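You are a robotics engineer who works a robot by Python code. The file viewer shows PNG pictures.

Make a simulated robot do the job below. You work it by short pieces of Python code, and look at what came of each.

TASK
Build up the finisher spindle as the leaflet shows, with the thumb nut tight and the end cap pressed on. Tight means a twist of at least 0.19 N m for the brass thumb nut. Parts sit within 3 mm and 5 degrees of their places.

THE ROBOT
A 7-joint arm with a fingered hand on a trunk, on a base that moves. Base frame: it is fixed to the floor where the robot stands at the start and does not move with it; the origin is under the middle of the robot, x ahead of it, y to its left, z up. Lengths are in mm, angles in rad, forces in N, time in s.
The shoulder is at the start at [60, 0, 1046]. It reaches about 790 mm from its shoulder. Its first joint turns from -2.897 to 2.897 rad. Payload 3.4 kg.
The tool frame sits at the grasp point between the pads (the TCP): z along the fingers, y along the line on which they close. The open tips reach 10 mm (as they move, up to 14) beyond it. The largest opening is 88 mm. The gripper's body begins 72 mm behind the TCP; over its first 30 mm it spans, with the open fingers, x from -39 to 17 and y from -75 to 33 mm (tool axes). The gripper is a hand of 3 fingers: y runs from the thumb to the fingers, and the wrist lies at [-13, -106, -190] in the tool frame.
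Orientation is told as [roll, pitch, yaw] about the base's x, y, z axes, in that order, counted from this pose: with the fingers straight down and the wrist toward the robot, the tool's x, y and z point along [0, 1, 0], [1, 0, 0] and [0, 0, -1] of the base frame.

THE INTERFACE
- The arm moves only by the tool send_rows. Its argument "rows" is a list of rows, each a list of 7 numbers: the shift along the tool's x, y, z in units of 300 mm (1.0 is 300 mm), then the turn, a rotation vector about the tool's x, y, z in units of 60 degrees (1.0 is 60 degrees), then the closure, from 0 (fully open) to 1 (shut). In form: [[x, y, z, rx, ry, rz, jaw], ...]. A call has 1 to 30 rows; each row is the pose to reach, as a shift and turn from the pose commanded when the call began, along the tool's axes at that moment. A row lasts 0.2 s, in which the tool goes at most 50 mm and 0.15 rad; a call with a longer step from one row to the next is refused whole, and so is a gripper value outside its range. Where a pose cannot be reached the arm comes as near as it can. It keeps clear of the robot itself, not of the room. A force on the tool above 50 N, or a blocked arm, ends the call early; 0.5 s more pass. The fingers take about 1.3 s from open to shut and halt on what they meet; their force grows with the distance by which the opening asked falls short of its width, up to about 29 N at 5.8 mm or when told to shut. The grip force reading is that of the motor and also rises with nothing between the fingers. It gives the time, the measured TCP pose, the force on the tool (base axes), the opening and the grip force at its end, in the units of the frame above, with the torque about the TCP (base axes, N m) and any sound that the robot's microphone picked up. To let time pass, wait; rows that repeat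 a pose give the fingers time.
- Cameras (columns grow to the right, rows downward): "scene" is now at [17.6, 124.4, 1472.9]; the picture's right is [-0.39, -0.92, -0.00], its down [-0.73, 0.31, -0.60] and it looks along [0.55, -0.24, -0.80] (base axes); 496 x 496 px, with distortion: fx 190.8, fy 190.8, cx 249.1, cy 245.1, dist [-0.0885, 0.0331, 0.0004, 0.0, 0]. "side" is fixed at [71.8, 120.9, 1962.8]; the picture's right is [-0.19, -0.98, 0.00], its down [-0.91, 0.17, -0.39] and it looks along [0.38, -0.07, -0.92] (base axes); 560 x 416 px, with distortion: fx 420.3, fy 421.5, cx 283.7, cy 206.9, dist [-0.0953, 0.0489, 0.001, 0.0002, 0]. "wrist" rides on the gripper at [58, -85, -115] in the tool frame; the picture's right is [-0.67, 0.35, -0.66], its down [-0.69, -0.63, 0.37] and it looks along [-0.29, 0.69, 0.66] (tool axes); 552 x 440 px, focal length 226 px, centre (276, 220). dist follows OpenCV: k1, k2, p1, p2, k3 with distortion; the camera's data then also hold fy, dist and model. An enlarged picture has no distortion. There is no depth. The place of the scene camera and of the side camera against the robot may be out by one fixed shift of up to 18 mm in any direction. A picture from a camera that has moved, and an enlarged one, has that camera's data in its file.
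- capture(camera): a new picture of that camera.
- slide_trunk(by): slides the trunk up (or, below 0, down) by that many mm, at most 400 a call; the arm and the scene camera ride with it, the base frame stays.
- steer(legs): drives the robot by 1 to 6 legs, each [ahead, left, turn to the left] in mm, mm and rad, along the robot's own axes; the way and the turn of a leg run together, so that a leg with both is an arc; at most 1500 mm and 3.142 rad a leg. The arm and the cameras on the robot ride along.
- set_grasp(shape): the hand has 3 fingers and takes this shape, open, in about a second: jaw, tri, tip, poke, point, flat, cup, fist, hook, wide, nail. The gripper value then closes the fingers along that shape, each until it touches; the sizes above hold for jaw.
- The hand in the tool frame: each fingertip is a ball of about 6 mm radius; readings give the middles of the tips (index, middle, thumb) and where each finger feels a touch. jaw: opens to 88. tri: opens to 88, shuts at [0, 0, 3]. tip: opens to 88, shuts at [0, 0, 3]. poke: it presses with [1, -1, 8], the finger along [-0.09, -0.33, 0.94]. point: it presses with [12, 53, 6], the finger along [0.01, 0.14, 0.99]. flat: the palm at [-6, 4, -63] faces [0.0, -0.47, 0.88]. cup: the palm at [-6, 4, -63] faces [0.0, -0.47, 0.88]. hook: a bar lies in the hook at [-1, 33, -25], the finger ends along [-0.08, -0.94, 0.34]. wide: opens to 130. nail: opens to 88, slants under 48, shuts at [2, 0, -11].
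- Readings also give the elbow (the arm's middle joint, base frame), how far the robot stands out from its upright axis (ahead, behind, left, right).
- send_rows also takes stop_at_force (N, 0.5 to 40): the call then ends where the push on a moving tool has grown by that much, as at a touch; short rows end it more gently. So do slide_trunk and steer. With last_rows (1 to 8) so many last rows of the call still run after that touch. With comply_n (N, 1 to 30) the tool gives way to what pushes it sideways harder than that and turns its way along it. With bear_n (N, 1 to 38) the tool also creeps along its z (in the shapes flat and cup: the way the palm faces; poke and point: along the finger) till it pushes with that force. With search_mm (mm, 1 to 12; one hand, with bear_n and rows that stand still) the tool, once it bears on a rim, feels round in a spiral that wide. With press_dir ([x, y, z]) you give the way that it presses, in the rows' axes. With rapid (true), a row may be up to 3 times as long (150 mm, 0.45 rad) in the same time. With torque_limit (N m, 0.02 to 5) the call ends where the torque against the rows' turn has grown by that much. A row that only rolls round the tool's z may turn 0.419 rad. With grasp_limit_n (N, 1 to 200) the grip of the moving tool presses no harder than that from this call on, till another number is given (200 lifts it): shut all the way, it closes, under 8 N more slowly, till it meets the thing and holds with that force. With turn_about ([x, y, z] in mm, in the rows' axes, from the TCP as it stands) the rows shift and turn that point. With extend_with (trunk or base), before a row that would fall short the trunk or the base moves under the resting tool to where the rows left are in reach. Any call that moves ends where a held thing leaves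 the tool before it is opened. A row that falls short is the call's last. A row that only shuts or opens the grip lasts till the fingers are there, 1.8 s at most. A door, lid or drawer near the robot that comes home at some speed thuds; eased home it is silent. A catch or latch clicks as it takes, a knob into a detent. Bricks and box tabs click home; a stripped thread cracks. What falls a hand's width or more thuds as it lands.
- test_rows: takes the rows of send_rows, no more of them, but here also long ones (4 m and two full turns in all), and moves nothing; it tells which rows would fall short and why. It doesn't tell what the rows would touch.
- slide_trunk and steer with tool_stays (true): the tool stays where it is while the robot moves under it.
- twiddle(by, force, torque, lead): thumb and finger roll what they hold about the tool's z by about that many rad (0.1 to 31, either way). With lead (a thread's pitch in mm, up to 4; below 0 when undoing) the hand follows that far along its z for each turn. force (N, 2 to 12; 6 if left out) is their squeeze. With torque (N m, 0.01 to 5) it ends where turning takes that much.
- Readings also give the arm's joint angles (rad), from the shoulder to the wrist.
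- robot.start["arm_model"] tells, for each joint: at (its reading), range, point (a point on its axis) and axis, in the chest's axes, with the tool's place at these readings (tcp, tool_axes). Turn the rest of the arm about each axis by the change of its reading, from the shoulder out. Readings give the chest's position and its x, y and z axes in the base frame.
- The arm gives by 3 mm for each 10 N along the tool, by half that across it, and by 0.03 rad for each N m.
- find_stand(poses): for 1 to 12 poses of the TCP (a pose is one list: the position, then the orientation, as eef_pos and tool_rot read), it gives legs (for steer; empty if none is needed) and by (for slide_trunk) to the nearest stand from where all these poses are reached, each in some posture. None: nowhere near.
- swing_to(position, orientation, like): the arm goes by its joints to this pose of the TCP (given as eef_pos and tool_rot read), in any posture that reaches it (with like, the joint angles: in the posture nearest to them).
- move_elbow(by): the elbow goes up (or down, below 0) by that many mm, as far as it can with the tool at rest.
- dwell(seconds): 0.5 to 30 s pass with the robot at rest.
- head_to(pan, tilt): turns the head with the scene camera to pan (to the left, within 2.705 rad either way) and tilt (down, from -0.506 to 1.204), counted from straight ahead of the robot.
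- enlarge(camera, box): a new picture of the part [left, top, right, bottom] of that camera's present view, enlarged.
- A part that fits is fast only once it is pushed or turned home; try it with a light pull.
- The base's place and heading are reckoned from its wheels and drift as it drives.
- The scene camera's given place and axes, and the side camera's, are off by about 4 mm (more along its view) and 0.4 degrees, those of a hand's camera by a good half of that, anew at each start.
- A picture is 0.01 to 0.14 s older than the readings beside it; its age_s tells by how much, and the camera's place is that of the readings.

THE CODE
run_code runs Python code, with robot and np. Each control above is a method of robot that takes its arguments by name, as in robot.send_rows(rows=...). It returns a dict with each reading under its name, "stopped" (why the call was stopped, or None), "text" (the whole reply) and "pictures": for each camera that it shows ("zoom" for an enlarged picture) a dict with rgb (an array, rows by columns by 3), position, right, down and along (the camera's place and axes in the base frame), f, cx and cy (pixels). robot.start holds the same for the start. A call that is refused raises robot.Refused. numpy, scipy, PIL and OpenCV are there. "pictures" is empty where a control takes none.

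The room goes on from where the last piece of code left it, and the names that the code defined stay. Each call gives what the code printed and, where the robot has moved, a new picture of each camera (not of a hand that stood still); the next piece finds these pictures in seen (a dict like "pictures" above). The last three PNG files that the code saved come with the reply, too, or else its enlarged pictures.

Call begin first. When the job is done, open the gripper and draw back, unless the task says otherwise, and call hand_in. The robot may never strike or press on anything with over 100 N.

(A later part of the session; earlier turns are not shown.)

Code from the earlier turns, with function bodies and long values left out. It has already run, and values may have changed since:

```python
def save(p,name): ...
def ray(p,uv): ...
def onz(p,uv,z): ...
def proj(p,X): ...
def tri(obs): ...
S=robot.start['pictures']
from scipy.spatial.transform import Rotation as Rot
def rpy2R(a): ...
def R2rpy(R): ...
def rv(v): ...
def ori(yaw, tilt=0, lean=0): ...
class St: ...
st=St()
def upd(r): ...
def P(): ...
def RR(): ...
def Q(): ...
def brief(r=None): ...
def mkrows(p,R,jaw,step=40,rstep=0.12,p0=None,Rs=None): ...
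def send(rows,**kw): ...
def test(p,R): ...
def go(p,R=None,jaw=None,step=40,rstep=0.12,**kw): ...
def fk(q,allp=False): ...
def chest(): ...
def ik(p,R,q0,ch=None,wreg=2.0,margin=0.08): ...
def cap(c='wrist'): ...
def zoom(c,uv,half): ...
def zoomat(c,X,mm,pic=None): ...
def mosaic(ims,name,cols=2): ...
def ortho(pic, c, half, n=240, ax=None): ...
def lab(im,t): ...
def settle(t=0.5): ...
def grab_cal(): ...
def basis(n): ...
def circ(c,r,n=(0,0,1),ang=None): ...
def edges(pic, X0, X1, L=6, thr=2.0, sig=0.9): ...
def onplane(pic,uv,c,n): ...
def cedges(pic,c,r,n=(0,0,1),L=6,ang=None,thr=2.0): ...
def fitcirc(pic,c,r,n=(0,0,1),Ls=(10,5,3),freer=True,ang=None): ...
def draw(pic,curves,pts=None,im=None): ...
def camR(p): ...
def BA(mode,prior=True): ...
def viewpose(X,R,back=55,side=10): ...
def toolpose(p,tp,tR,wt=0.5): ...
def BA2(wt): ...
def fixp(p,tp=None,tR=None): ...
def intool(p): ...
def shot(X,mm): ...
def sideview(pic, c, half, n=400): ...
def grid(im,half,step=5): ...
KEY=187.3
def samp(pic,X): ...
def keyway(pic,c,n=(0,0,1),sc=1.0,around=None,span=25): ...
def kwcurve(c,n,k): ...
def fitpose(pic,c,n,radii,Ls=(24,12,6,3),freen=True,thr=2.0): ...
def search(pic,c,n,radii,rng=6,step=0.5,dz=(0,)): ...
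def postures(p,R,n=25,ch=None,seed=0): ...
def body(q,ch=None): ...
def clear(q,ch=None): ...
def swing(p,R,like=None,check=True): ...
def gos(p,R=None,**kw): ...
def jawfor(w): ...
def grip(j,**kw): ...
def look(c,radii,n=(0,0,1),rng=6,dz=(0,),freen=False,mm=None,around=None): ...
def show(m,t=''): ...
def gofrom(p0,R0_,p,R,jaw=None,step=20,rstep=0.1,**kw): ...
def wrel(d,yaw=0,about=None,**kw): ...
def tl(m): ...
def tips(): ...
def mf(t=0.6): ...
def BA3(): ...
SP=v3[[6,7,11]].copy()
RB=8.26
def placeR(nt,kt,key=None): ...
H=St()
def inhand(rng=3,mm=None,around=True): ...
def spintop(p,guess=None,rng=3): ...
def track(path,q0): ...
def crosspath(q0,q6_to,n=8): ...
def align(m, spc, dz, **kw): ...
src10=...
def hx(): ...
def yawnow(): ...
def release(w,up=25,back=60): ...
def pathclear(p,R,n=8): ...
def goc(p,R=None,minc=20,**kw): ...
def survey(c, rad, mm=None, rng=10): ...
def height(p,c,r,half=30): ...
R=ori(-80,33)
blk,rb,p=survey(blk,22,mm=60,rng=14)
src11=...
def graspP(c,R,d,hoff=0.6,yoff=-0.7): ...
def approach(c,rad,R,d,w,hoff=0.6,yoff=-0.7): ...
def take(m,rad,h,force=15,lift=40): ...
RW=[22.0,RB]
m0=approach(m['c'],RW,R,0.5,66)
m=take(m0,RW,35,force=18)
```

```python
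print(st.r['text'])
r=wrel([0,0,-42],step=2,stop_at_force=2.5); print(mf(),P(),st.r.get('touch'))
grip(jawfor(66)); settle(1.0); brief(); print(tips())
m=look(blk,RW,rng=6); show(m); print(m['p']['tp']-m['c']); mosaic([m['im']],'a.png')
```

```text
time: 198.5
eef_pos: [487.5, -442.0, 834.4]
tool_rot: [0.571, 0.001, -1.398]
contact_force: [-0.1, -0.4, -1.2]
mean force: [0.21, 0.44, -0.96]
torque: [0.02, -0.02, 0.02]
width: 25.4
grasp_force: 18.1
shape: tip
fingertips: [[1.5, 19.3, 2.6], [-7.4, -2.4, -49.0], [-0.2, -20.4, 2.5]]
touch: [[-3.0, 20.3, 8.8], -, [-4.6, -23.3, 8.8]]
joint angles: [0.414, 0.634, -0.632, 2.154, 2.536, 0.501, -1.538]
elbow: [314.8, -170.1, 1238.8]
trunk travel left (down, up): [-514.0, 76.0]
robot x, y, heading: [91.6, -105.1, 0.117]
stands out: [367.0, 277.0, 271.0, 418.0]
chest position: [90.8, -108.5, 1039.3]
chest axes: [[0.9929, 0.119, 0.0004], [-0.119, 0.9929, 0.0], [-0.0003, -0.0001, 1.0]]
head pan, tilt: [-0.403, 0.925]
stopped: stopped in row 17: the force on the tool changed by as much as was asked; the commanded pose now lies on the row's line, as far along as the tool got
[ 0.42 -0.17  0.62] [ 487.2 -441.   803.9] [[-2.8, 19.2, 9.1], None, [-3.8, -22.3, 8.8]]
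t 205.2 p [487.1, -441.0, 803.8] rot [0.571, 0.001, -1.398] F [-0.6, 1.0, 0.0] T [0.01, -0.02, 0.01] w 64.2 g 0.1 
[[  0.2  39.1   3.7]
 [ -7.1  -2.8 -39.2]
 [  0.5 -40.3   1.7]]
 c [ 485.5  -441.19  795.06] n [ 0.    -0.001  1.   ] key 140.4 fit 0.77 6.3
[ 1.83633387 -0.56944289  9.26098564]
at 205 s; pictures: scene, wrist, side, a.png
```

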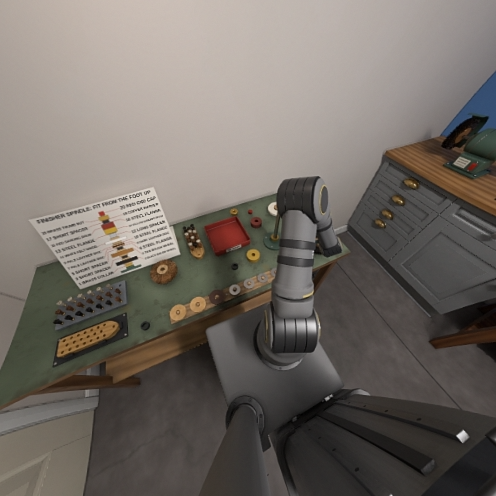

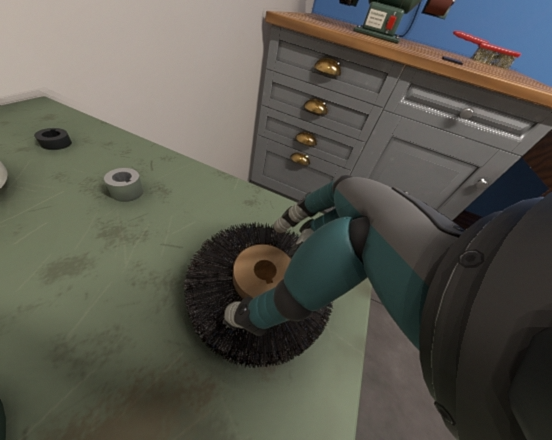

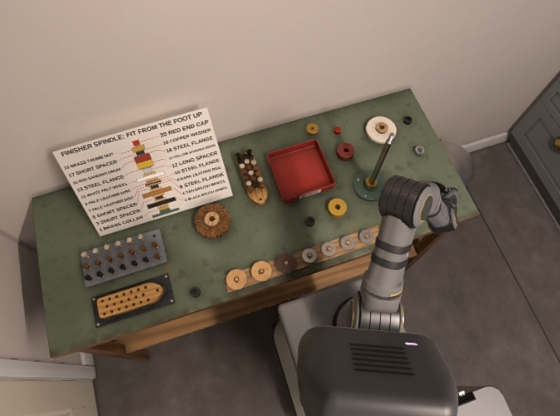

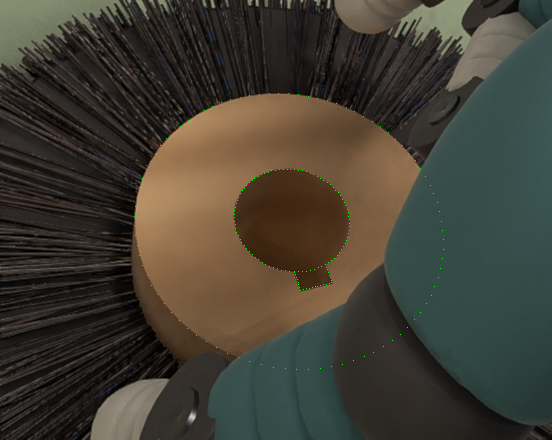

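```python
src12=r'''
def touching(): 
    t=st.r.get('touch'); return t is not None and any(x is not None for x in t)
def fine(c,rad,R,d,hoff=0.6,yoff=-0.7,tol=0.7,n=3):
    for i in range(n+1):
        f=mf(); m=look(c,rad,rng=2); c=m['c']; p=m['p']; e=graspP(c,R,d,hoff,yoff)-p['tp']; print('err',e.round(2),'F',f,st.r.get('touch'),round(m['fr'],2))
        assert m['fr']>0.4
        if touching(): e[2]=max(0.8,f[2]*0.3+0.5)
        elif np.linalg.norm(e)<tol: break
        if i==n and not touching(): break
        wrel(e*0.9,step=2)
    return m
def approach(c,rad,R,d,w,hoff=0.6,yoff=-0.7):
    goc(graspP(c,R,d,hoff,yoff)+[0,0,30],R,jaw=jawfor(w),minc=10)
    r=go(graspP(c,R,d,hoff,yoff)+[0,0,4],R,stop_at_force=4,step=5); assert not r['stopped']
    return fine(c,rad,R,d,hoff,yoff)
def close(force):
    grip(1.0,grasp_limit_n=force)
    for i in range(6):
        f=mf()
        if st.r['grasp_force']>0.8*force: break
    print('grip',f,st.r['width'],st.r['grasp_force'],st.r.get('touch'))
    return st.r['grasp_force']>0.6*force
def take(m,rad,h,force=15,lift=40):
    H.ct,H.nt,H.kt=tl(m); H.rad=rad; H.h=h
    assert close(force)
    m=inhand(); show(m,'closed'); print(H.ct.round(2),H.nt.round(3))
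    r=wrel([0,0,lift],step=5,stop_at_force=8); print(mf(),st.r['width'],st.r.get('touch'))
    m=inhand(); show(m,'held'); print(H.ct.round(2),H.nt.round(3)); return m
'''
exec(src12)
grip(jawfor(56)); print(tips())
m0=fine(m['c'],RW,R,-1.2); print(tips())
m=take(m0,RW,35,force=18); mosaic([m0['im'],m['im']],'a.png')
```

```text
[[ -0.2  32.5   3.9]
 [ -6.4  -3.9 -40.1]
 [  0.3 -34.2   1.3]]
err [-2.32 -0.21 -8.02] F [-0.5   0.55  0.06] None 0.73
err [-0.09  0.62 -1.97] F [-0.12  0.32  0.31] None 0.73
err [ 0.09 -0.46 -0.24] F [0.08 0.29 1.58] [[-3.8, 35.9, 9.2], None, None] 0.77
err [-0.55 -0.17 -0.94] F [ 0.59 -0.16 -0.01] None 0.74
[[ -0.1  33.9   3.3]
 [ -6.4  -3.9 -40.1]
 [ -0.1 -35.8   2. ]]
grip [ 0.01  0.18 -0.28] 34.6 17.9 [[-1.3, 21.4, 3.3], None, [0.2, -21.8, 2.8]]
closed c [ 485.86 -441.57  794.96] n [-0.004 -0.003  1.   ] key 137.9 fit 0.7 2.9
[-1.62  0.12  1.34] [ 0.54   0.001 -0.842]
[-0.14  0.25 -0.56] 34.5 [[-1.6, 20.4, 3.7], None, [-0.9, -22.6, 1.2]]
held c [ 484.86 -442.88  835.03] n [ 0.003 -0.003  1.   ] key 138.6 fit 0.68 2.6
[-2.17  0.17  1.4 ] [ 0.544  0.001 -0.839]
at 215 s; pictures: scene, wrist, side, a.png
```

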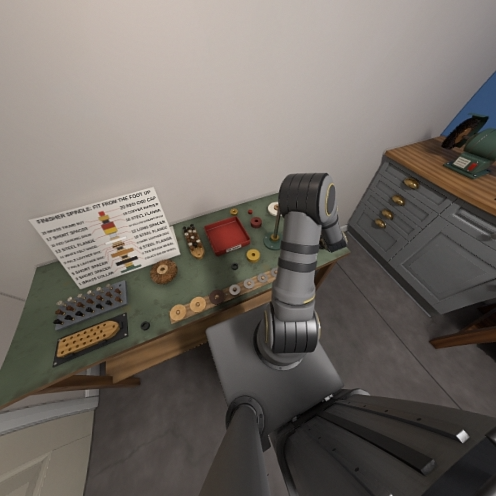

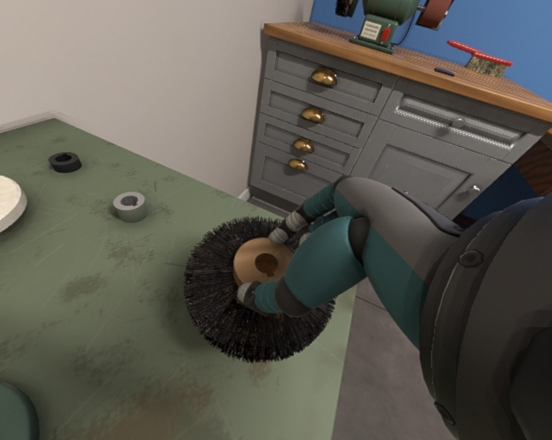

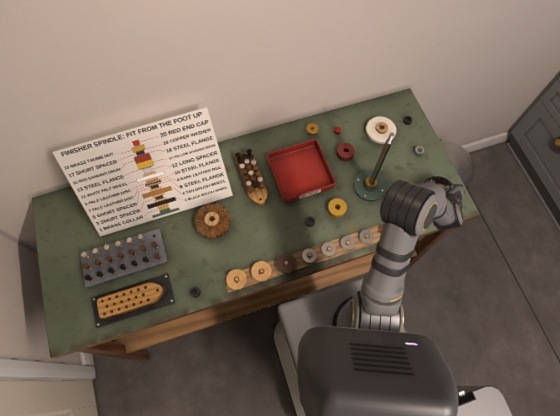

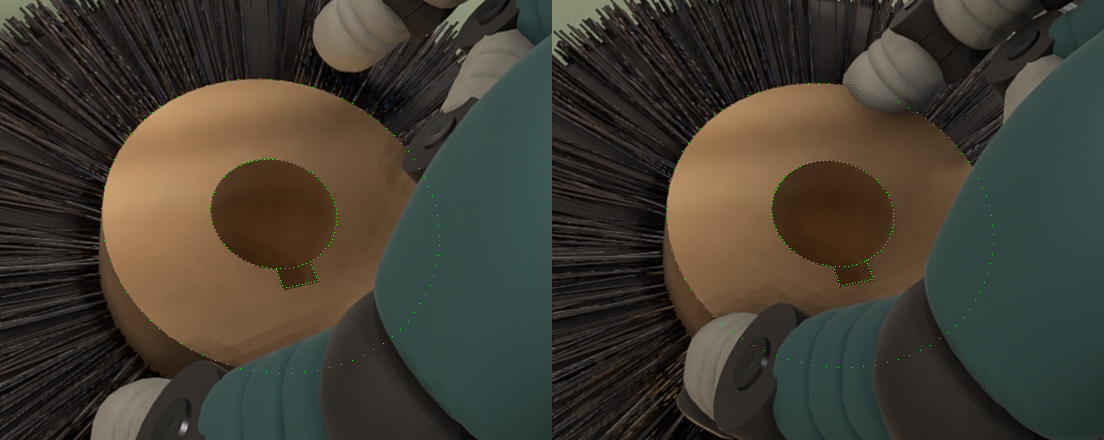

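```python
wrel([0,0,-28],step=5)
for i in range(4):
    settle(3); m=inhand(rng=0); print(H.ct.round(2),H.nt.round(3),(H.ct@H.nt).round(2),st.r['touch'],tips()[[0,2]].tolist(),st.r['width'])
```

```text
[-1.38  0.29  1.48] [ 0.534 -0.013 -0.845] -1.99 [[0.0, 21.6, 1.9], None, [0.3, -21.9, 1.8]] [[0.7, 24.9, 2.7], [0.7, -26.1, 2.0]] 34.5
[-1.04  0.28  1.52] [ 0.529 -0.004 -0.849] -1.84 [[-0.2, 21.8, 3.2], None, [0.2, -21.9, 1.7]] [[0.7, 24.9, 2.7], [0.7, -26.1, 2.0]] 34.7
[-1.1   0.36  1.61] [ 0.529 -0.006 -0.848] -1.95 [[-0.8, 20.6, 3.7], None, [-0.1, -21.8, 2.4]] [[0.7, 24.9, 2.7], [0.7, -26.1, 2.0]] 34.7
[-1.11  0.36  1.61] [ 0.529 -0.006 -0.849] -1.96 [[-0.3, 21.2, 2.5], None, [0.0, -22.4, 2.2]] [[0.7, 24.9, 2.7], [0.7, -26.1, 2.0]] 34.7
at 229 s; pictures: scene, wrist, side, 411_zoom.png, 414_zoom.png, 417_zoom.png
```

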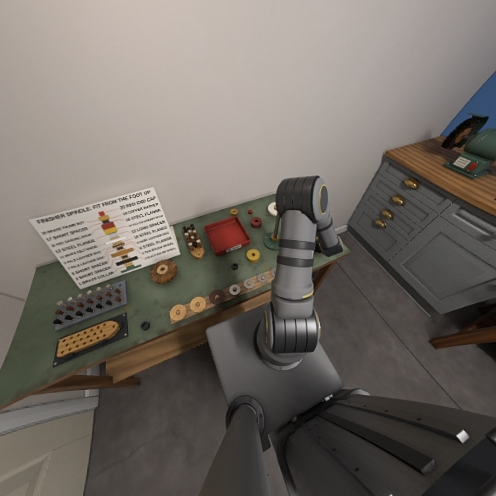

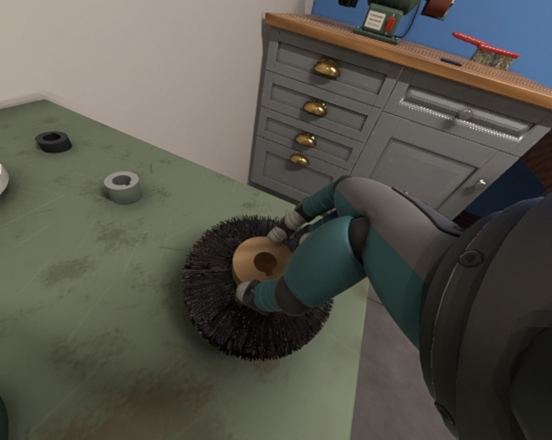

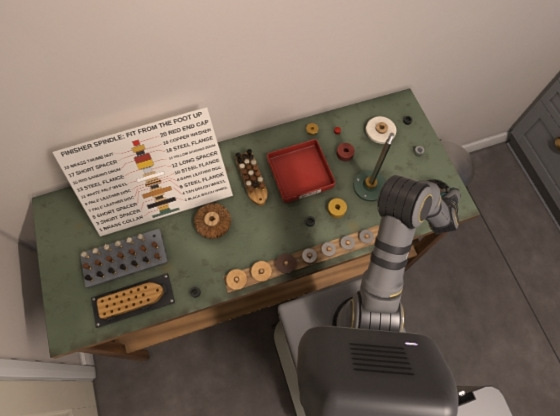

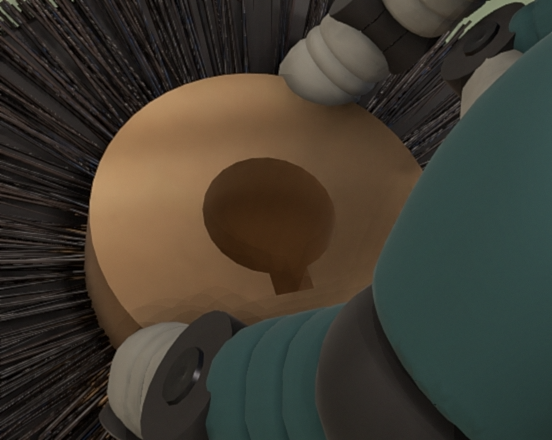

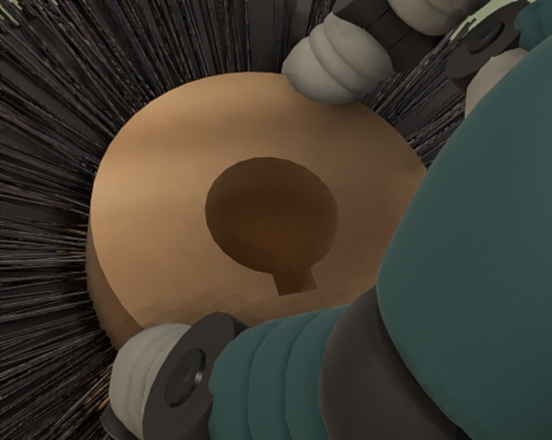

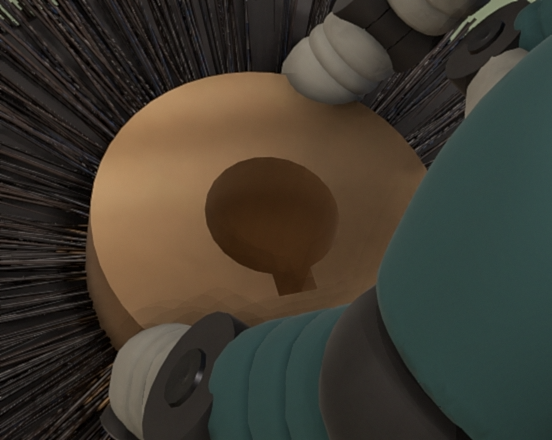

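```python
Rp=placeR(H.nt,H.kt); print(np.degrees(R2rpy(Rp)))
goc([490,-430,900],ori(-55,33),step=20,rstep=0.06); print(Q())
goc([500,-410,1125],Rp,step=20,rstep=0.06); print(Q(),st.r['touch'])
goc(SP+[0,0,H.h+20]-Rp@H.ct,Rp,step=20); settle()
m=inhand(); show(m); print(m['c']-SP,Q(),H.ct,H.nt)
r=align(m,SP,H.h+6,step=8); settle(); m=inhand(); show(m); print(m['c']-SP)
mosaic([m['im'],zoomat('side',P(),80,S['side'])],'a.png')
```

```text
[ 31.93382753   0.33720858 -31.36233819]
[ 0.583  0.469 -0.627  2.051  1.724  0.703 -1.246]
[ 0.569  0.283 -0.735  1.485  1.012  1.251 -0.639] [[-0.1, 21.3, 3.5], None, [-0.3, -22.0, 2.0]]
 c [ 571.85 -259.43 1119.03] n [ 0.003 -0.016  1.   ] key 186.5 fit 0.71 3.1
[ 1.05758685  0.48902675 56.72545342] [ 0.209 -0.033 -0.527  1.798  0.677  0.81  -0.209] [-1.23724782  0.33166637  1.37496221] [ 0.52428277 -0.00116977 -0.85148739]
 c [ 570.08 -259.82 1101.8 ] n [-0.003  0.003  1.   ] key 187.6 fit 0.69 3.2
[-0.70718116  0.09284318 39.49779665]
at 238 s; pictures: scene, wrist, side, a.png
```

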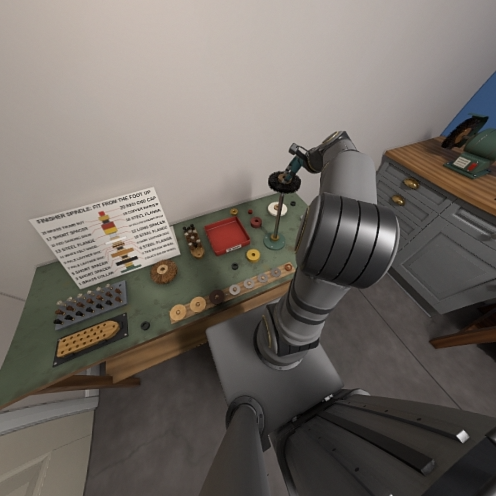

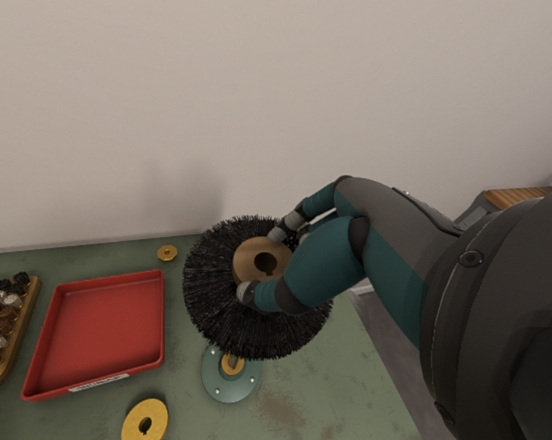

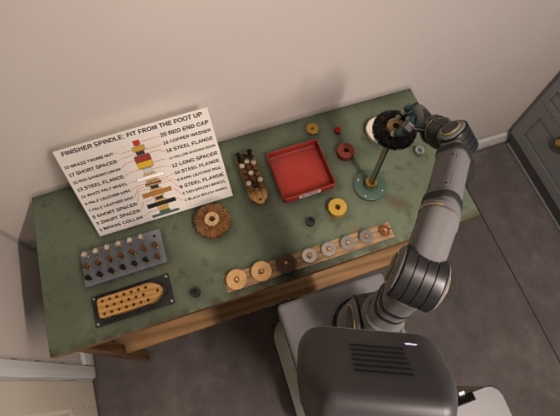

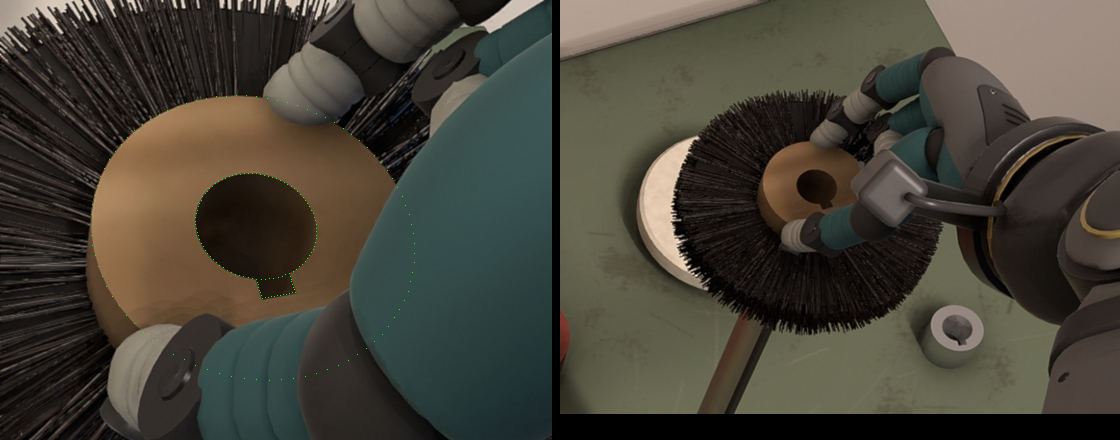

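```python
r=align(m,SP,H.h-26,stop_at_force=4,step=5); print(mf()); assert not r['stopped']
m=inhand(rng=0); show(m); print(m['c']-SP)
r=align(m,SP,H.h-28,stop_at_force=4,step=2); print(mf())
r=wrel([0,0,-25],stop_at_force=5,step=1.5); print(mf()); brief()
m=inhand(rng=2); show(m); print(m['c']-SP, H.ct,H.nt)
mosaic([m['im'],zoomat('side',P(),80,S['side'])],'a.png')
```

```text
[ 0.16 -0.15 -0.54]
 c [ 570.82 -260.03 1070.49] n [-0.008  0.006  1.   ] key 187.4 fit 0.7 2.0
[ 0.03409548 -0.10826514  8.18518182]
[ 0.35 -0.09 -0.58]
[ 0.67 -0.1  -0.64]
t 246.6 p [571.4, -259.4, 1046.9] rot [0.546, 0.01, -0.541] F [0.3, 0.0, -0.5] T [-0.05, -0.03, 0.0] w 34.8 g 18.2 
 c [ 571.09 -260.12 1044.33] n [-0.003 -0.009  1.   ] key 187.0 fit 0.56 2.3
[  0.29706425  -0.19842234 -17.97664033] [-1.37953794  0.35280073  1.29598303] [ 0.51144928 -0.0085722  -0.85932154]
at 247 s; pictures: scene, wrist, side, a.png
```

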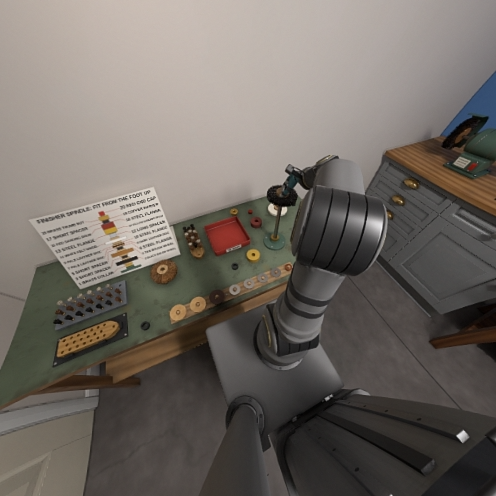

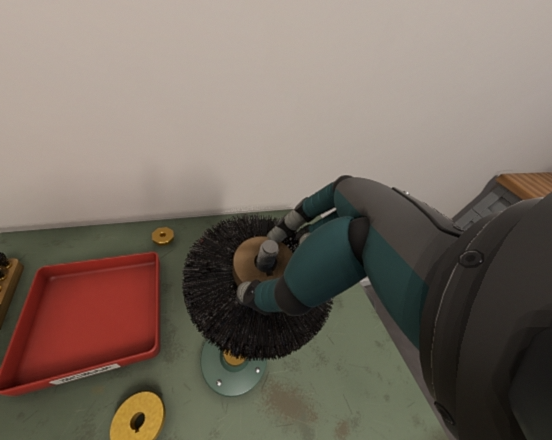

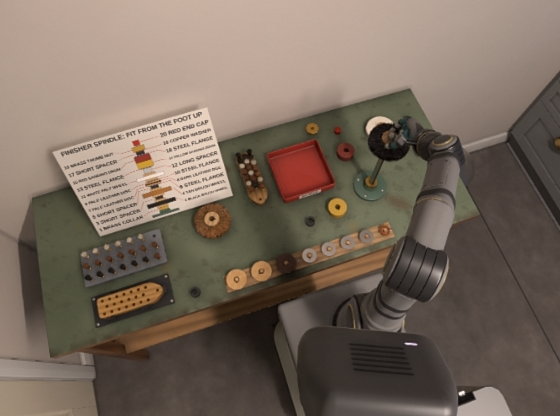

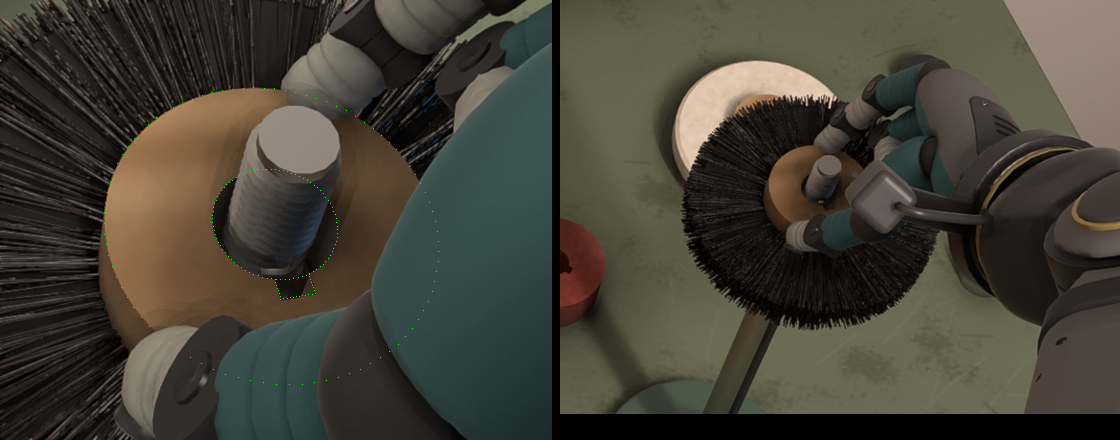

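```python
src13=r'''
def ptop(): return (P()+RR()@H.ct)[2]
def slide(zt,over=6,fl=6):
    f=np.zeros(3)
    while ptop()-zt>9:
        dz=min(55,ptop()-zt-7); corr=np.clip(f[:2]*0.3,-0.8,0.8)*(np.abs(f[:2])>0.7)
        tx=test(P()+[0,0,-dz],RR()); assert 'every row is in reach' in tx,tx
        r=wrel([corr[0],corr[1],-dz],stop_at_force=fl,step=5); f=mf(); print(f,round(ptop(),1),st.r.get('touch'),Q()[4:].round(2))
        if r['stopped']: return False
    r=wrel([0,0,-(ptop()-zt+over)],stop_at_force=3.5,step=1.2); f=mf(); print('seat',f,round(ptop(),1),st.r.get('touch'))
    return True
'''
exec(src13)
ok=slide(828.3)
m=inhand(rng=2); show(m)
mosaic([zoom('wrist',(255,265),90),zoomat('side',P(),80,S['side'])],'a.png')
```

```text
[-0.24 -0.12 -0.69] 991.2 [[0.0, 21.2, 2.8], None, [-0.2, -22.4, 2.0]] [ 1.14  0.6  -0.76]
[ 0.49  1.25 -0.58] 935.4 [[-0.1, 20.9, 2.8], None, [0.0, -22.4, 3.1]] [ 1.44  0.59 -1.08]
[ 0.41 -0.35 -0.34] 880.6 [[0.4, 21.4, 3.2], None, [0.0, -22.9, 2.1]] [ 1.75  0.63 -1.37]
[-1.54 -0.45 -0.57] 834.8 [[0.5, 22.6, 2.9], None, [0.7, -21.4, 2.2]] [ 1.94  0.68 -1.56]
stopped: stopped in row 8: the force on the tool changed by as much as was asked; the commanded pose now lies on the row's line, as far along as the tool got
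seat [ 0.05 -0.67  1.04] 828.8 [[0.5, 21.6, 2.9], None, [1.0, -21.3, 1.4]]
 c [ 571.25 -259.78  829.97] n [ 0.009 -0.007  1.   ] key 186.5 fit 0.42 1.9
at 262 s; pictures: scene, wrist, side, a.png
```

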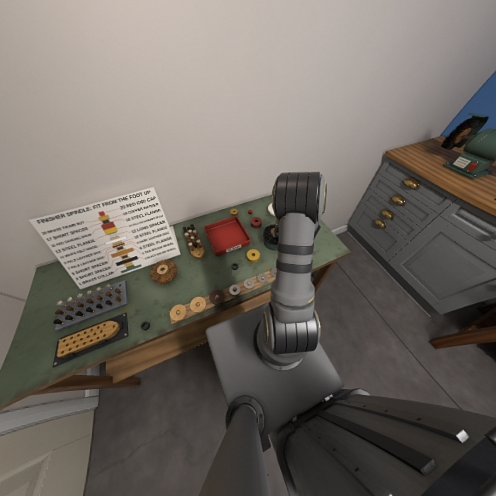

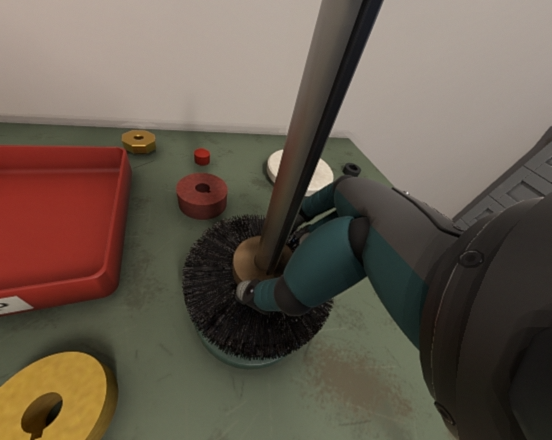

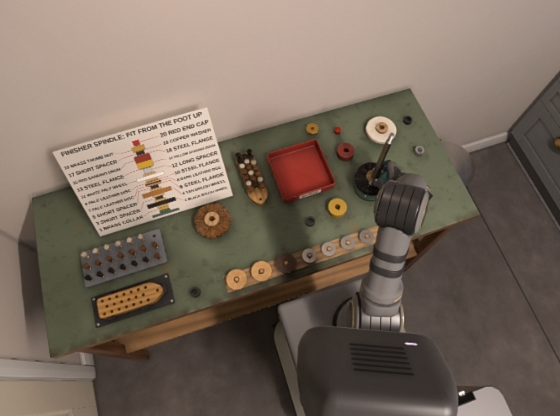

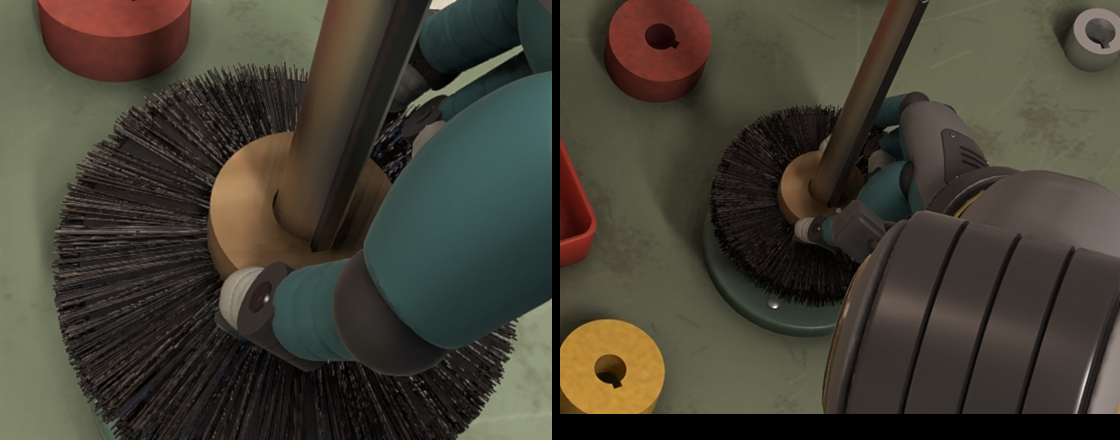

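```python
release(60,up=25,back=70)
sp2=np.array([490,-52,772.])
goc([470,-290,930],ori(-25,33)); goc([470,-100,930],ori(0,33)); R=ori(24,33); print(Q())
goc(viewpose(sp2,R,back=60,side=8),R,jaw=jawfor(50)); settle(); print(Q(),clear(Q()))
sp2,rs,p=survey(sp2,14,mm=35,rng=10)
mosaic([draw(p,[circ(sp2,rs),circ(sp2,RB)]),height(p,sp2,rs)],'a.png')
```

```text
t 264.4 p [570.8, -258.3, 830.3] rot [0.545, 0.013, -0.54] F [0.0, -0.6, 0.7] T [-0.02, -0.01, 0.03] w 59.7 g 0.1 
[ 0.209 -0.052 -0.389  2.513  1.321  0.74  -1.353]
[ 0.243  0.538 -0.309  2.295  1.468  0.986 -1.899] (93, 263, 63)
bore [489.2 -50.  772. ] 8.29 0.99 outer 14.44 0.98 => centre [488.9 -50.3 772.6] R 14.4
at 275 s; pictures: scene, wrist, side, a.png
```

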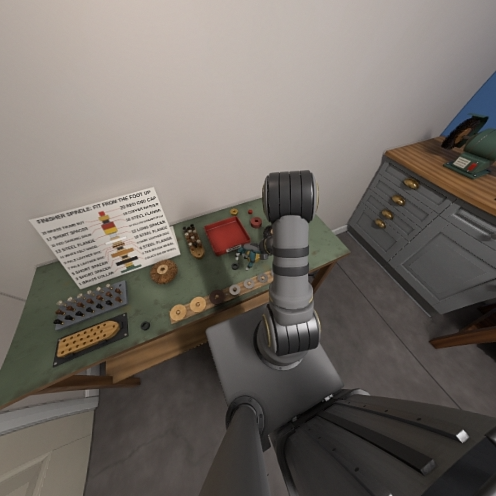

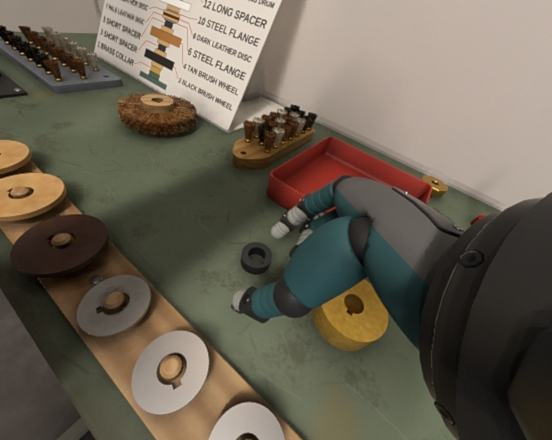

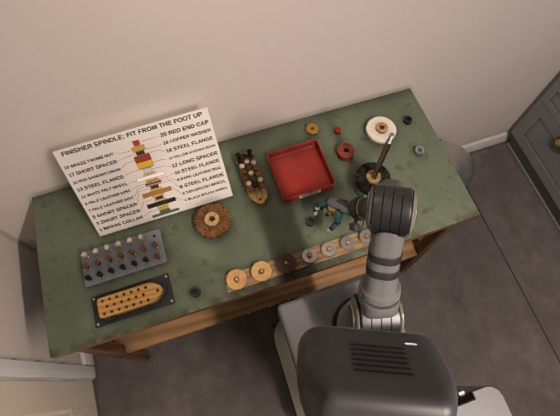

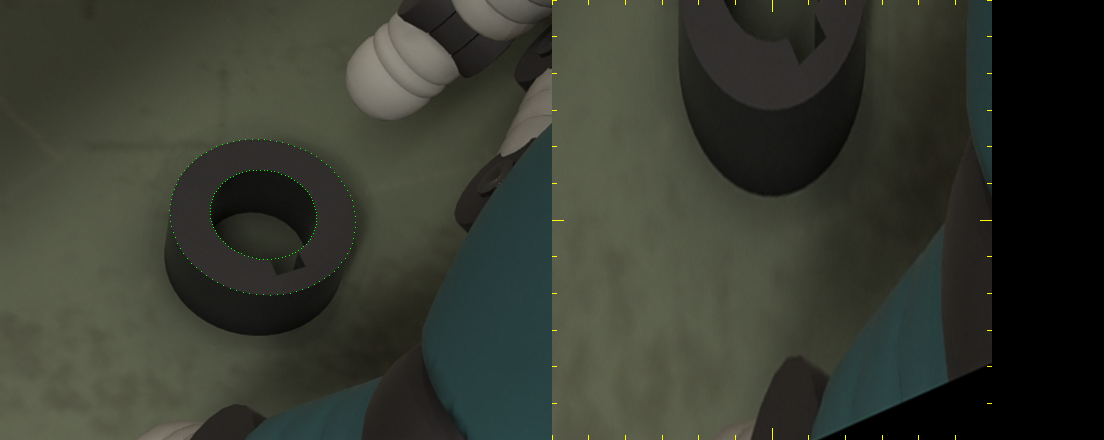

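```python
src14=r'''
def over(via=None,step=30):
    Rp=placeR(H.nt,H.kt); print('place rpy',np.degrees(R2rpy(Rp)).round(1))
    zt=SP[2]+H.h+35
    for p,R in (via or []): goc(p,R,step=step,rstep=0.08); print(Q())
    goc(SP+[0,0,H.h+25]-Rp@H.ct,Rp,step=step,rstep=0.08); settle()
    m=inhand(); show(m,'over'); print(Q(),H.ct.round(2),H.nt.round(3)); assert m['fr']>0.45
    r=align(m,SP,H.h+6,step=8); settle(); m=inhand(); show(m,'near'); print((m['c']-SP).round(2)); return m
def thread(m):
    assert m['fr']>0.45 and abs(m['ang']-KEY)<3 and np.linalg.norm((m['c']-SP)[:2])<3
    dz=-3 if H.h<24 else H.h-26
    r=align(m,SP,dz,stop_at_force=4,step=4); f=mf(); assert not r['stopped'],f
    m=inhand(rng=0); show(m,'thread'); c=SP
    if H.h<24:
        c2,fr=spintop(m['p']); print('tip',(c2-SP).round(2),round(fr,2))
        if fr>0.8 and np.linalg.norm(c2-SP)<1.8: c=(SP+2*c2)/3
    print('off',(m['c']-c).round(2))
    r=align(m,c,min(dz-2,H.h-28),stop_at_force=4,step=3); f=mf(); assert not r['stopped'],f
    r=wrel([0,0,-(ptop()-(SP[2]+H.h-34-14))],stop_at_force=5,step=1.5); f=mf(); print('on key',f,round(ptop()-H.h-SP[2],1))
    return not r['stopped']
'''
exec(src14)
RS=[14.45,RB]
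m=look(sp2,RS,rng=3); show(m)
m0=approach(m['c'],RS,R,1.0,46)
m1=take(m0,RS,12,force=14)
m=over([([480,-80,950],ori(0,33)),([500,-150,1110],ori(-30,33))])
mosaic([m1['im'],m['im']],'a.png')
```

```text
c [489.17 -50.02 772.  ] n [-0.001  0.001  1.   ] key 250.6 fit 0.91 5.0
err [-1.93  0.06 -4.85] F [0.19 0.08 0.2 ] None 0.85
err [ 0.13 -0.89 -0.78] F [-0.11 -0.29  0.19] None 0.86
err [-0.01 -0.02 -0.27] F [ 0.12 -0.2  -0.03] None 0.88
grip [-0.17 -0.03 -0.18] 23.2 14.2 [[0.7, 13.0, 2.8], None, [0.3, -16.0, 2.6]]
closed c [488.78 -49.25 770.9 ] n [-0.006 -0.012  1.   ] key 254.7 fit 0.73 1.3
[ 1.33 -0.7  -0.45] [ 0.534 -0.013 -0.845]
[-0.04 -0.39 -0.06] 22.6 [[1.4, 12.8, 4.4], None, [1.2, -14.1, 1.4]]
held c [489.01 -49.16 810.9 ] n [ 0.001 -0.019  1.   ] key 252.5 fit 0.78 1.4
[ 1.69 -0.39 -0.2 ] [ 0.531 -0.002 -0.848]
place rpy [ 32.    0.1 -41.1]
[ 0.182 -0.134 -0.316  2.503  1.253  0.674 -1.192]
[ 0.522 -0.469 -0.03   2.232  0.593  0.717 -0.031]
over c [ 571.91 -260.5  1099.31] n [-0.023 -0.009  1.   ] key 187.2 fit 0.74 2.4
[ 0.571 -0.087 -0.127  1.934  0.611  0.618 -0.054] [ 1.9  -0.37  0.02] [ 0.516 -0.01  -0.857]
near c [ 570.53 -259.92 1079.87] n [0.007 0.    1.   ] key 186.8 fit 0.67 1.7
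[-0.25  0.   17.56]
at 293 s; pictures: scene, wrist, side, a.png
```

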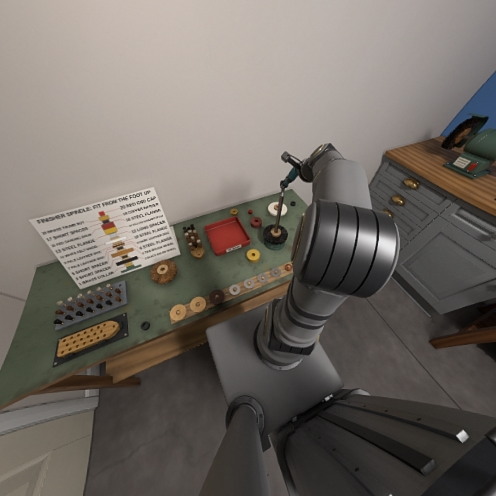

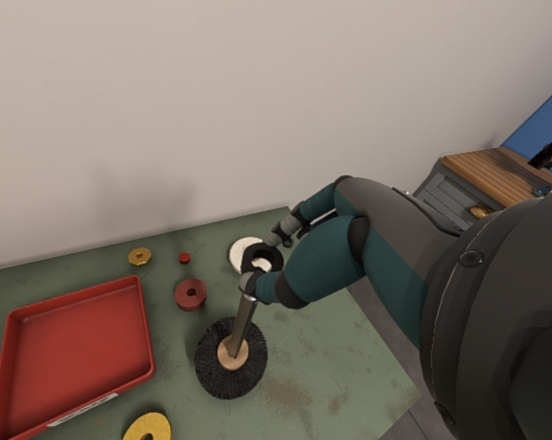

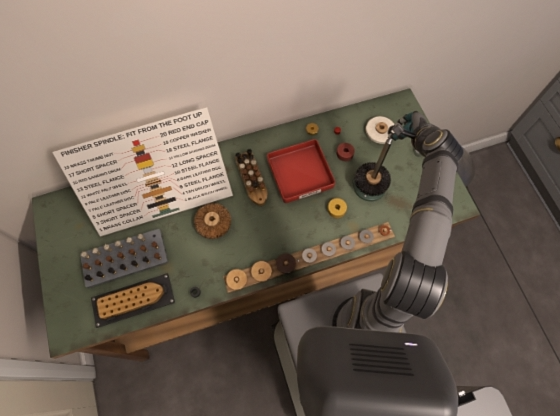

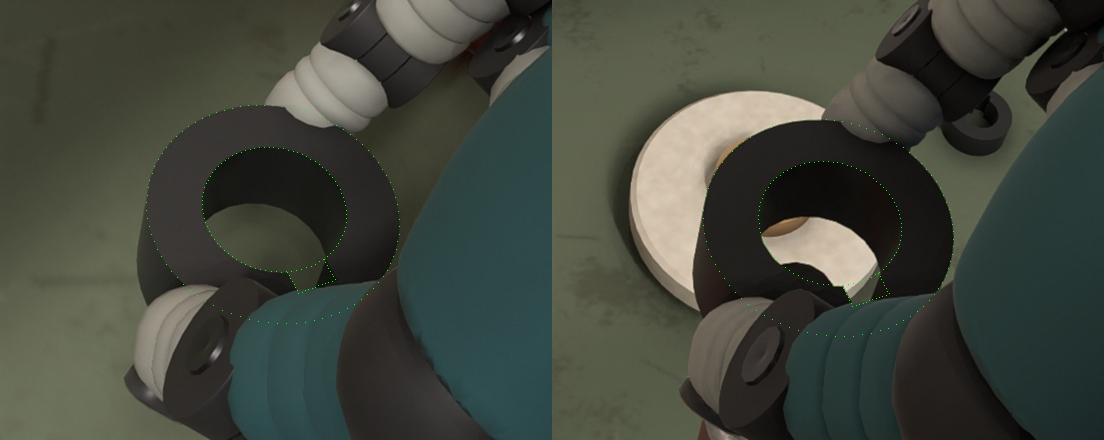

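```python
ok=thread(m)
m=inhand(rng=2); show(m); ims=[m['im']]
if ok:
    ok=slide(841.0); ims.append(zoom('wrist',(255,265),70))
mosaic(ims,'a.png')
```

```text
thread c [ 570.61 -260.67 1059.49] n [ 0.045 -0.016  0.999] key 183.6 fit 0.6 1.4
tip [0.74 0.25 0.  ] 1.0
off [-0.67 -0.92 -2.82]
on key [0.67 2.27 0.71] -47.9
 c [ 570.5  -260.06 1025.27] n [-0.028 -0.003  1.   ] key 190.8 fit 0.55 1.4
[2.61 2.29 2.  ] 971.2 [[-0.1, 13.2, 2.3], None, [0.3, -14.8, 1.8]] [ 1.4   0.43 -0.98]
[-0.44  0.96  0.59] 916.6 [[-0.4, 12.7, 3.2], None, [-0.9, -15.9, 2.4]] [ 1.8   0.45 -1.4 ]
[-1.18  1.57  1.09] 861.2 [[-0.9, 13.0, 3.4], None, [-1.3, -15.9, 1.5]] [ 2.11  0.53 -1.72]
[0.86 0.07 0.78] 847.4 [[0.0, 13.1, 2.9], None, [-1.9, -16.0, 1.8]] [ 2.17  0.56 -1.78]
stopped: stopped in row 9: the force on the tool changed by as much as was asked; the commanded pose now lies on the row's line, as far along as the tool got
seat [ 0.31 -0.21  0.8 ] 841.6 [[-0.3, 13.2, 2.4], None, [0.1, -16.0, 2.6]]
at 316 s; pictures: scene, wrist, side, a.png
```

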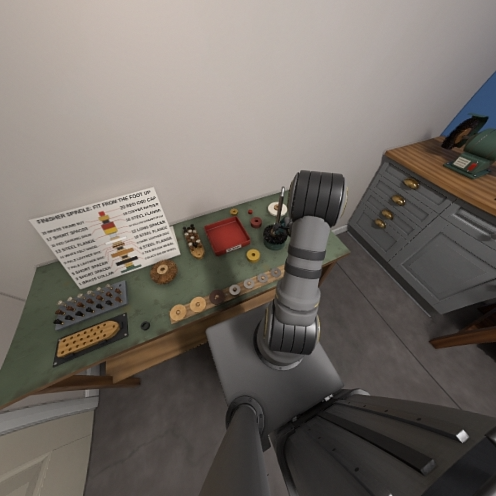

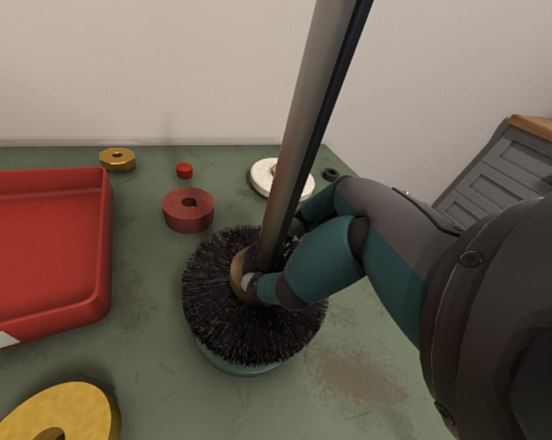

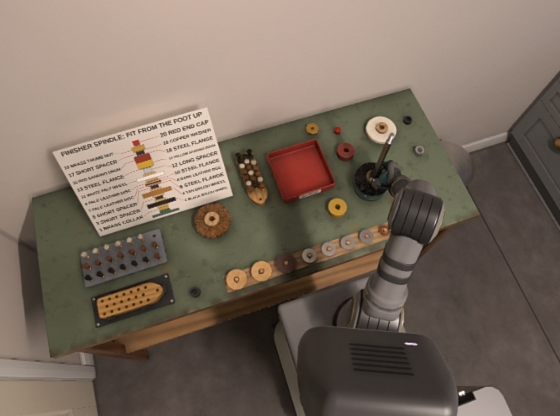

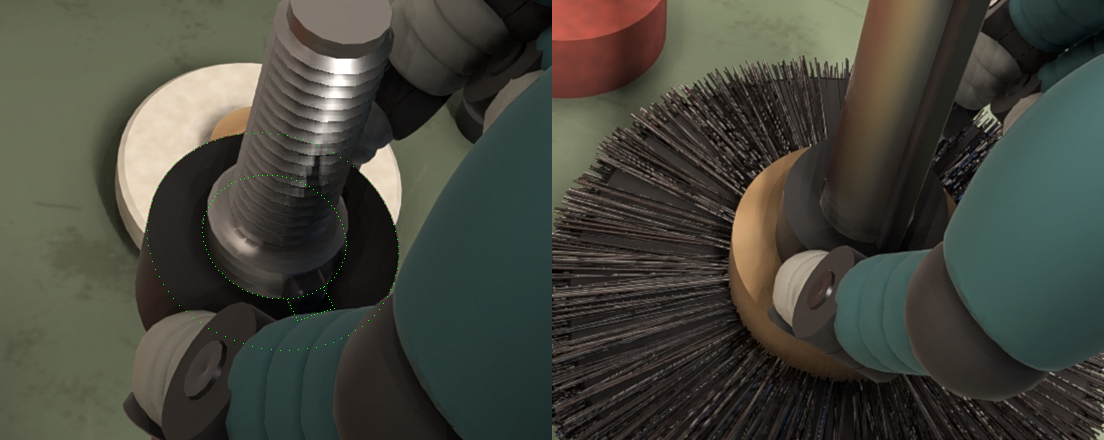

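```python
release(48,up=25,back=70)
tan=np.array([548,243,795.])
goc([470,-280,940],ori(-20,33)); goc([480,-80,950],ori(5,33)); R=ori(25,33); print(Q())
goc([490,190,900],R); 
goc(viewpose(tan,R,back=70,side=8),R,jaw=jawfor(58)); settle(); print(Q(),clear(Q()))
tan,rs,p=survey(tan,22,mm=60,rng=14)
mosaic([draw(p,[circ(tan,rs),circ(tan,RB)]),height(p,tan,rs)],'a.png')
```

```text
t 318.1 p [571.2, -259.2, 840.8] rot [0.56, -0.039, -0.644] F [0.0, -0.3, -0.6] T [-0.02, 0.01, 0.03] w 48.3 g 0.0 
[ 0.429 -0.066 -0.098  2.452  1.248  0.78  -1.258]
[-0.108  0.572  0.274  2.021  1.95   0.354 -1.684] (258, 81, 96)
bore [542.3 239.8 795. ] 8.24 1.0 outer 21.97 0.99 => centre [542.6 240.  794.5] R 22.02
at 331 s; pictures: scene, wrist, side, a.png
```

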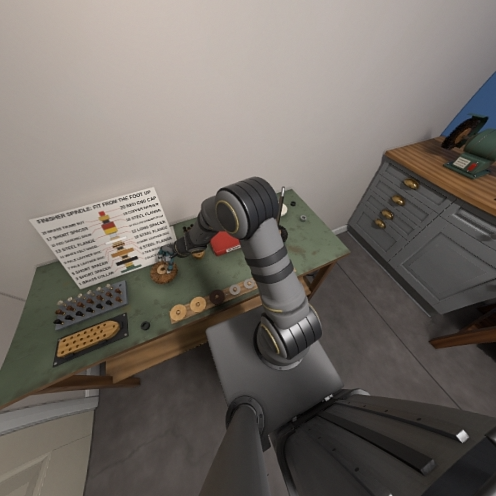

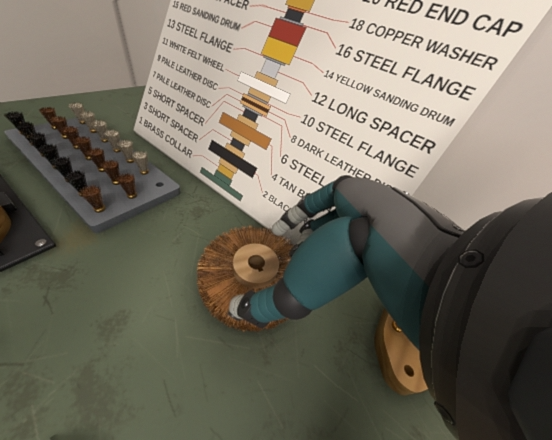

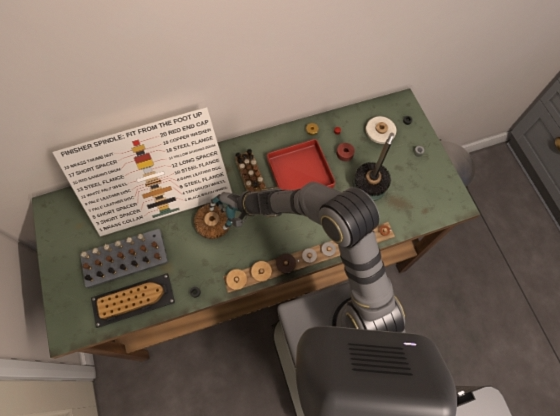

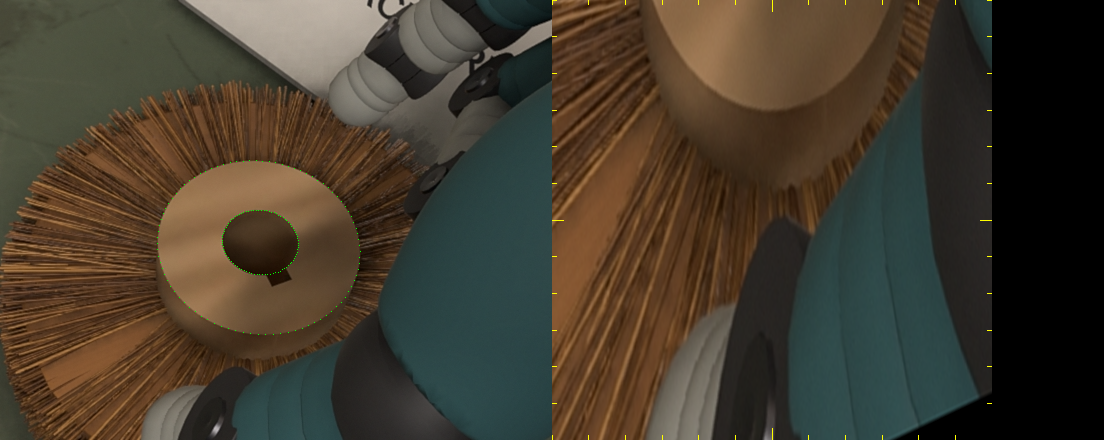

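```python
src15=r'''
def thread(m):
    assert m['fr']>0.45 and abs(m['ang']-KEY)<3 and np.linalg.norm((m['c']-SP)[:2])<3
    dz=-3 if H.h<24 else H.h-26
    r=align(m,SP,dz,stop_at_force=4,step=4); f=mf(); assert not r['stopped'],f
    old=(H.ct,H.nt,H.kt); m=inhand(rng=0); show(m,'thread'); c=SP
    if np.linalg.norm(H.nt-old[1])>0.02 or np.linalg.norm(H.kt-old[2])>0.03 or m['fr']<0.55:
        print('keeping earlier in-hand pose'); H.ct,H.nt,H.kt=old; m['c']=m['p']['tp']+m['p']['tR']@H.ct
    if H.h<24:
        c2,fr=spintop(m['p']); print('tip',(c2-SP).round(2),round(fr,2))
        if fr>0.8 and np.linalg.norm(c2-SP)<1.8: c=(SP+2*c2)/3
    print('off',(m['c']-c).round(2))
    r=align(m,c,min(dz-2,H.h-28),stop_at_force=4,step=3); f=mf(); assert not r['stopped'],f
    r=wrel([0,0,-(ptop()-(SP[2]+H.h-34-14))],stop_at_force=5,step=1.5); f=mf(); print('on key',f,round(ptop()-H.h-SP[2],1))
    return not r['stopped']
'''
exec(src15)
m=look(tan,RW,rng=3); show(m)
m0=approach(m['c'],RW,R,-1.0,56)
m1=take(m0,RW,35.5,force=18,lift=15); print(H.ct@H.nt,Q())
mosaic([m0['im'],m1['im']],'a.png')
```

```text
c [542.52 239.93 794.65] n [-0.     0.001  1.   ] key 253.5 fit 0.94 6.8
err [ 0.8   0.62 -5.23] F [ 0.37  0.   -0.04] None 0.77
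err [ 0.31 -0.04 -0.76] F [ 0.31 -0.06  0.42] None 0.78
err [ 0.25 -0.8  -0.3 ] F [ 0.29 -0.32  1.16] [None, None, [-5.5, -38.0, 8.3]] 0.77
err [ 0.25 -0.29 -0.35] F [-0.86  0.48  1.75] [None, None, [-3.8, -38.6, 9.2]] 0.78
grip [-0.61  0.28 -0.02] 38.0 7.8 [[-0.6, 21.0, 3.8], None, [-1.6, -24.0, 2.4]]
Traceback (most recent call last):
  File "code50", line 21, in <module>
    m1=take(m0,RW,35.5,force=18,lift=15); print(H.ct@H.nt,Q())
AssertionError
at 344 s; pictures: scene, wrist, side, 570_zoom.png, 574_zoom.png, 578_zoom.png
```

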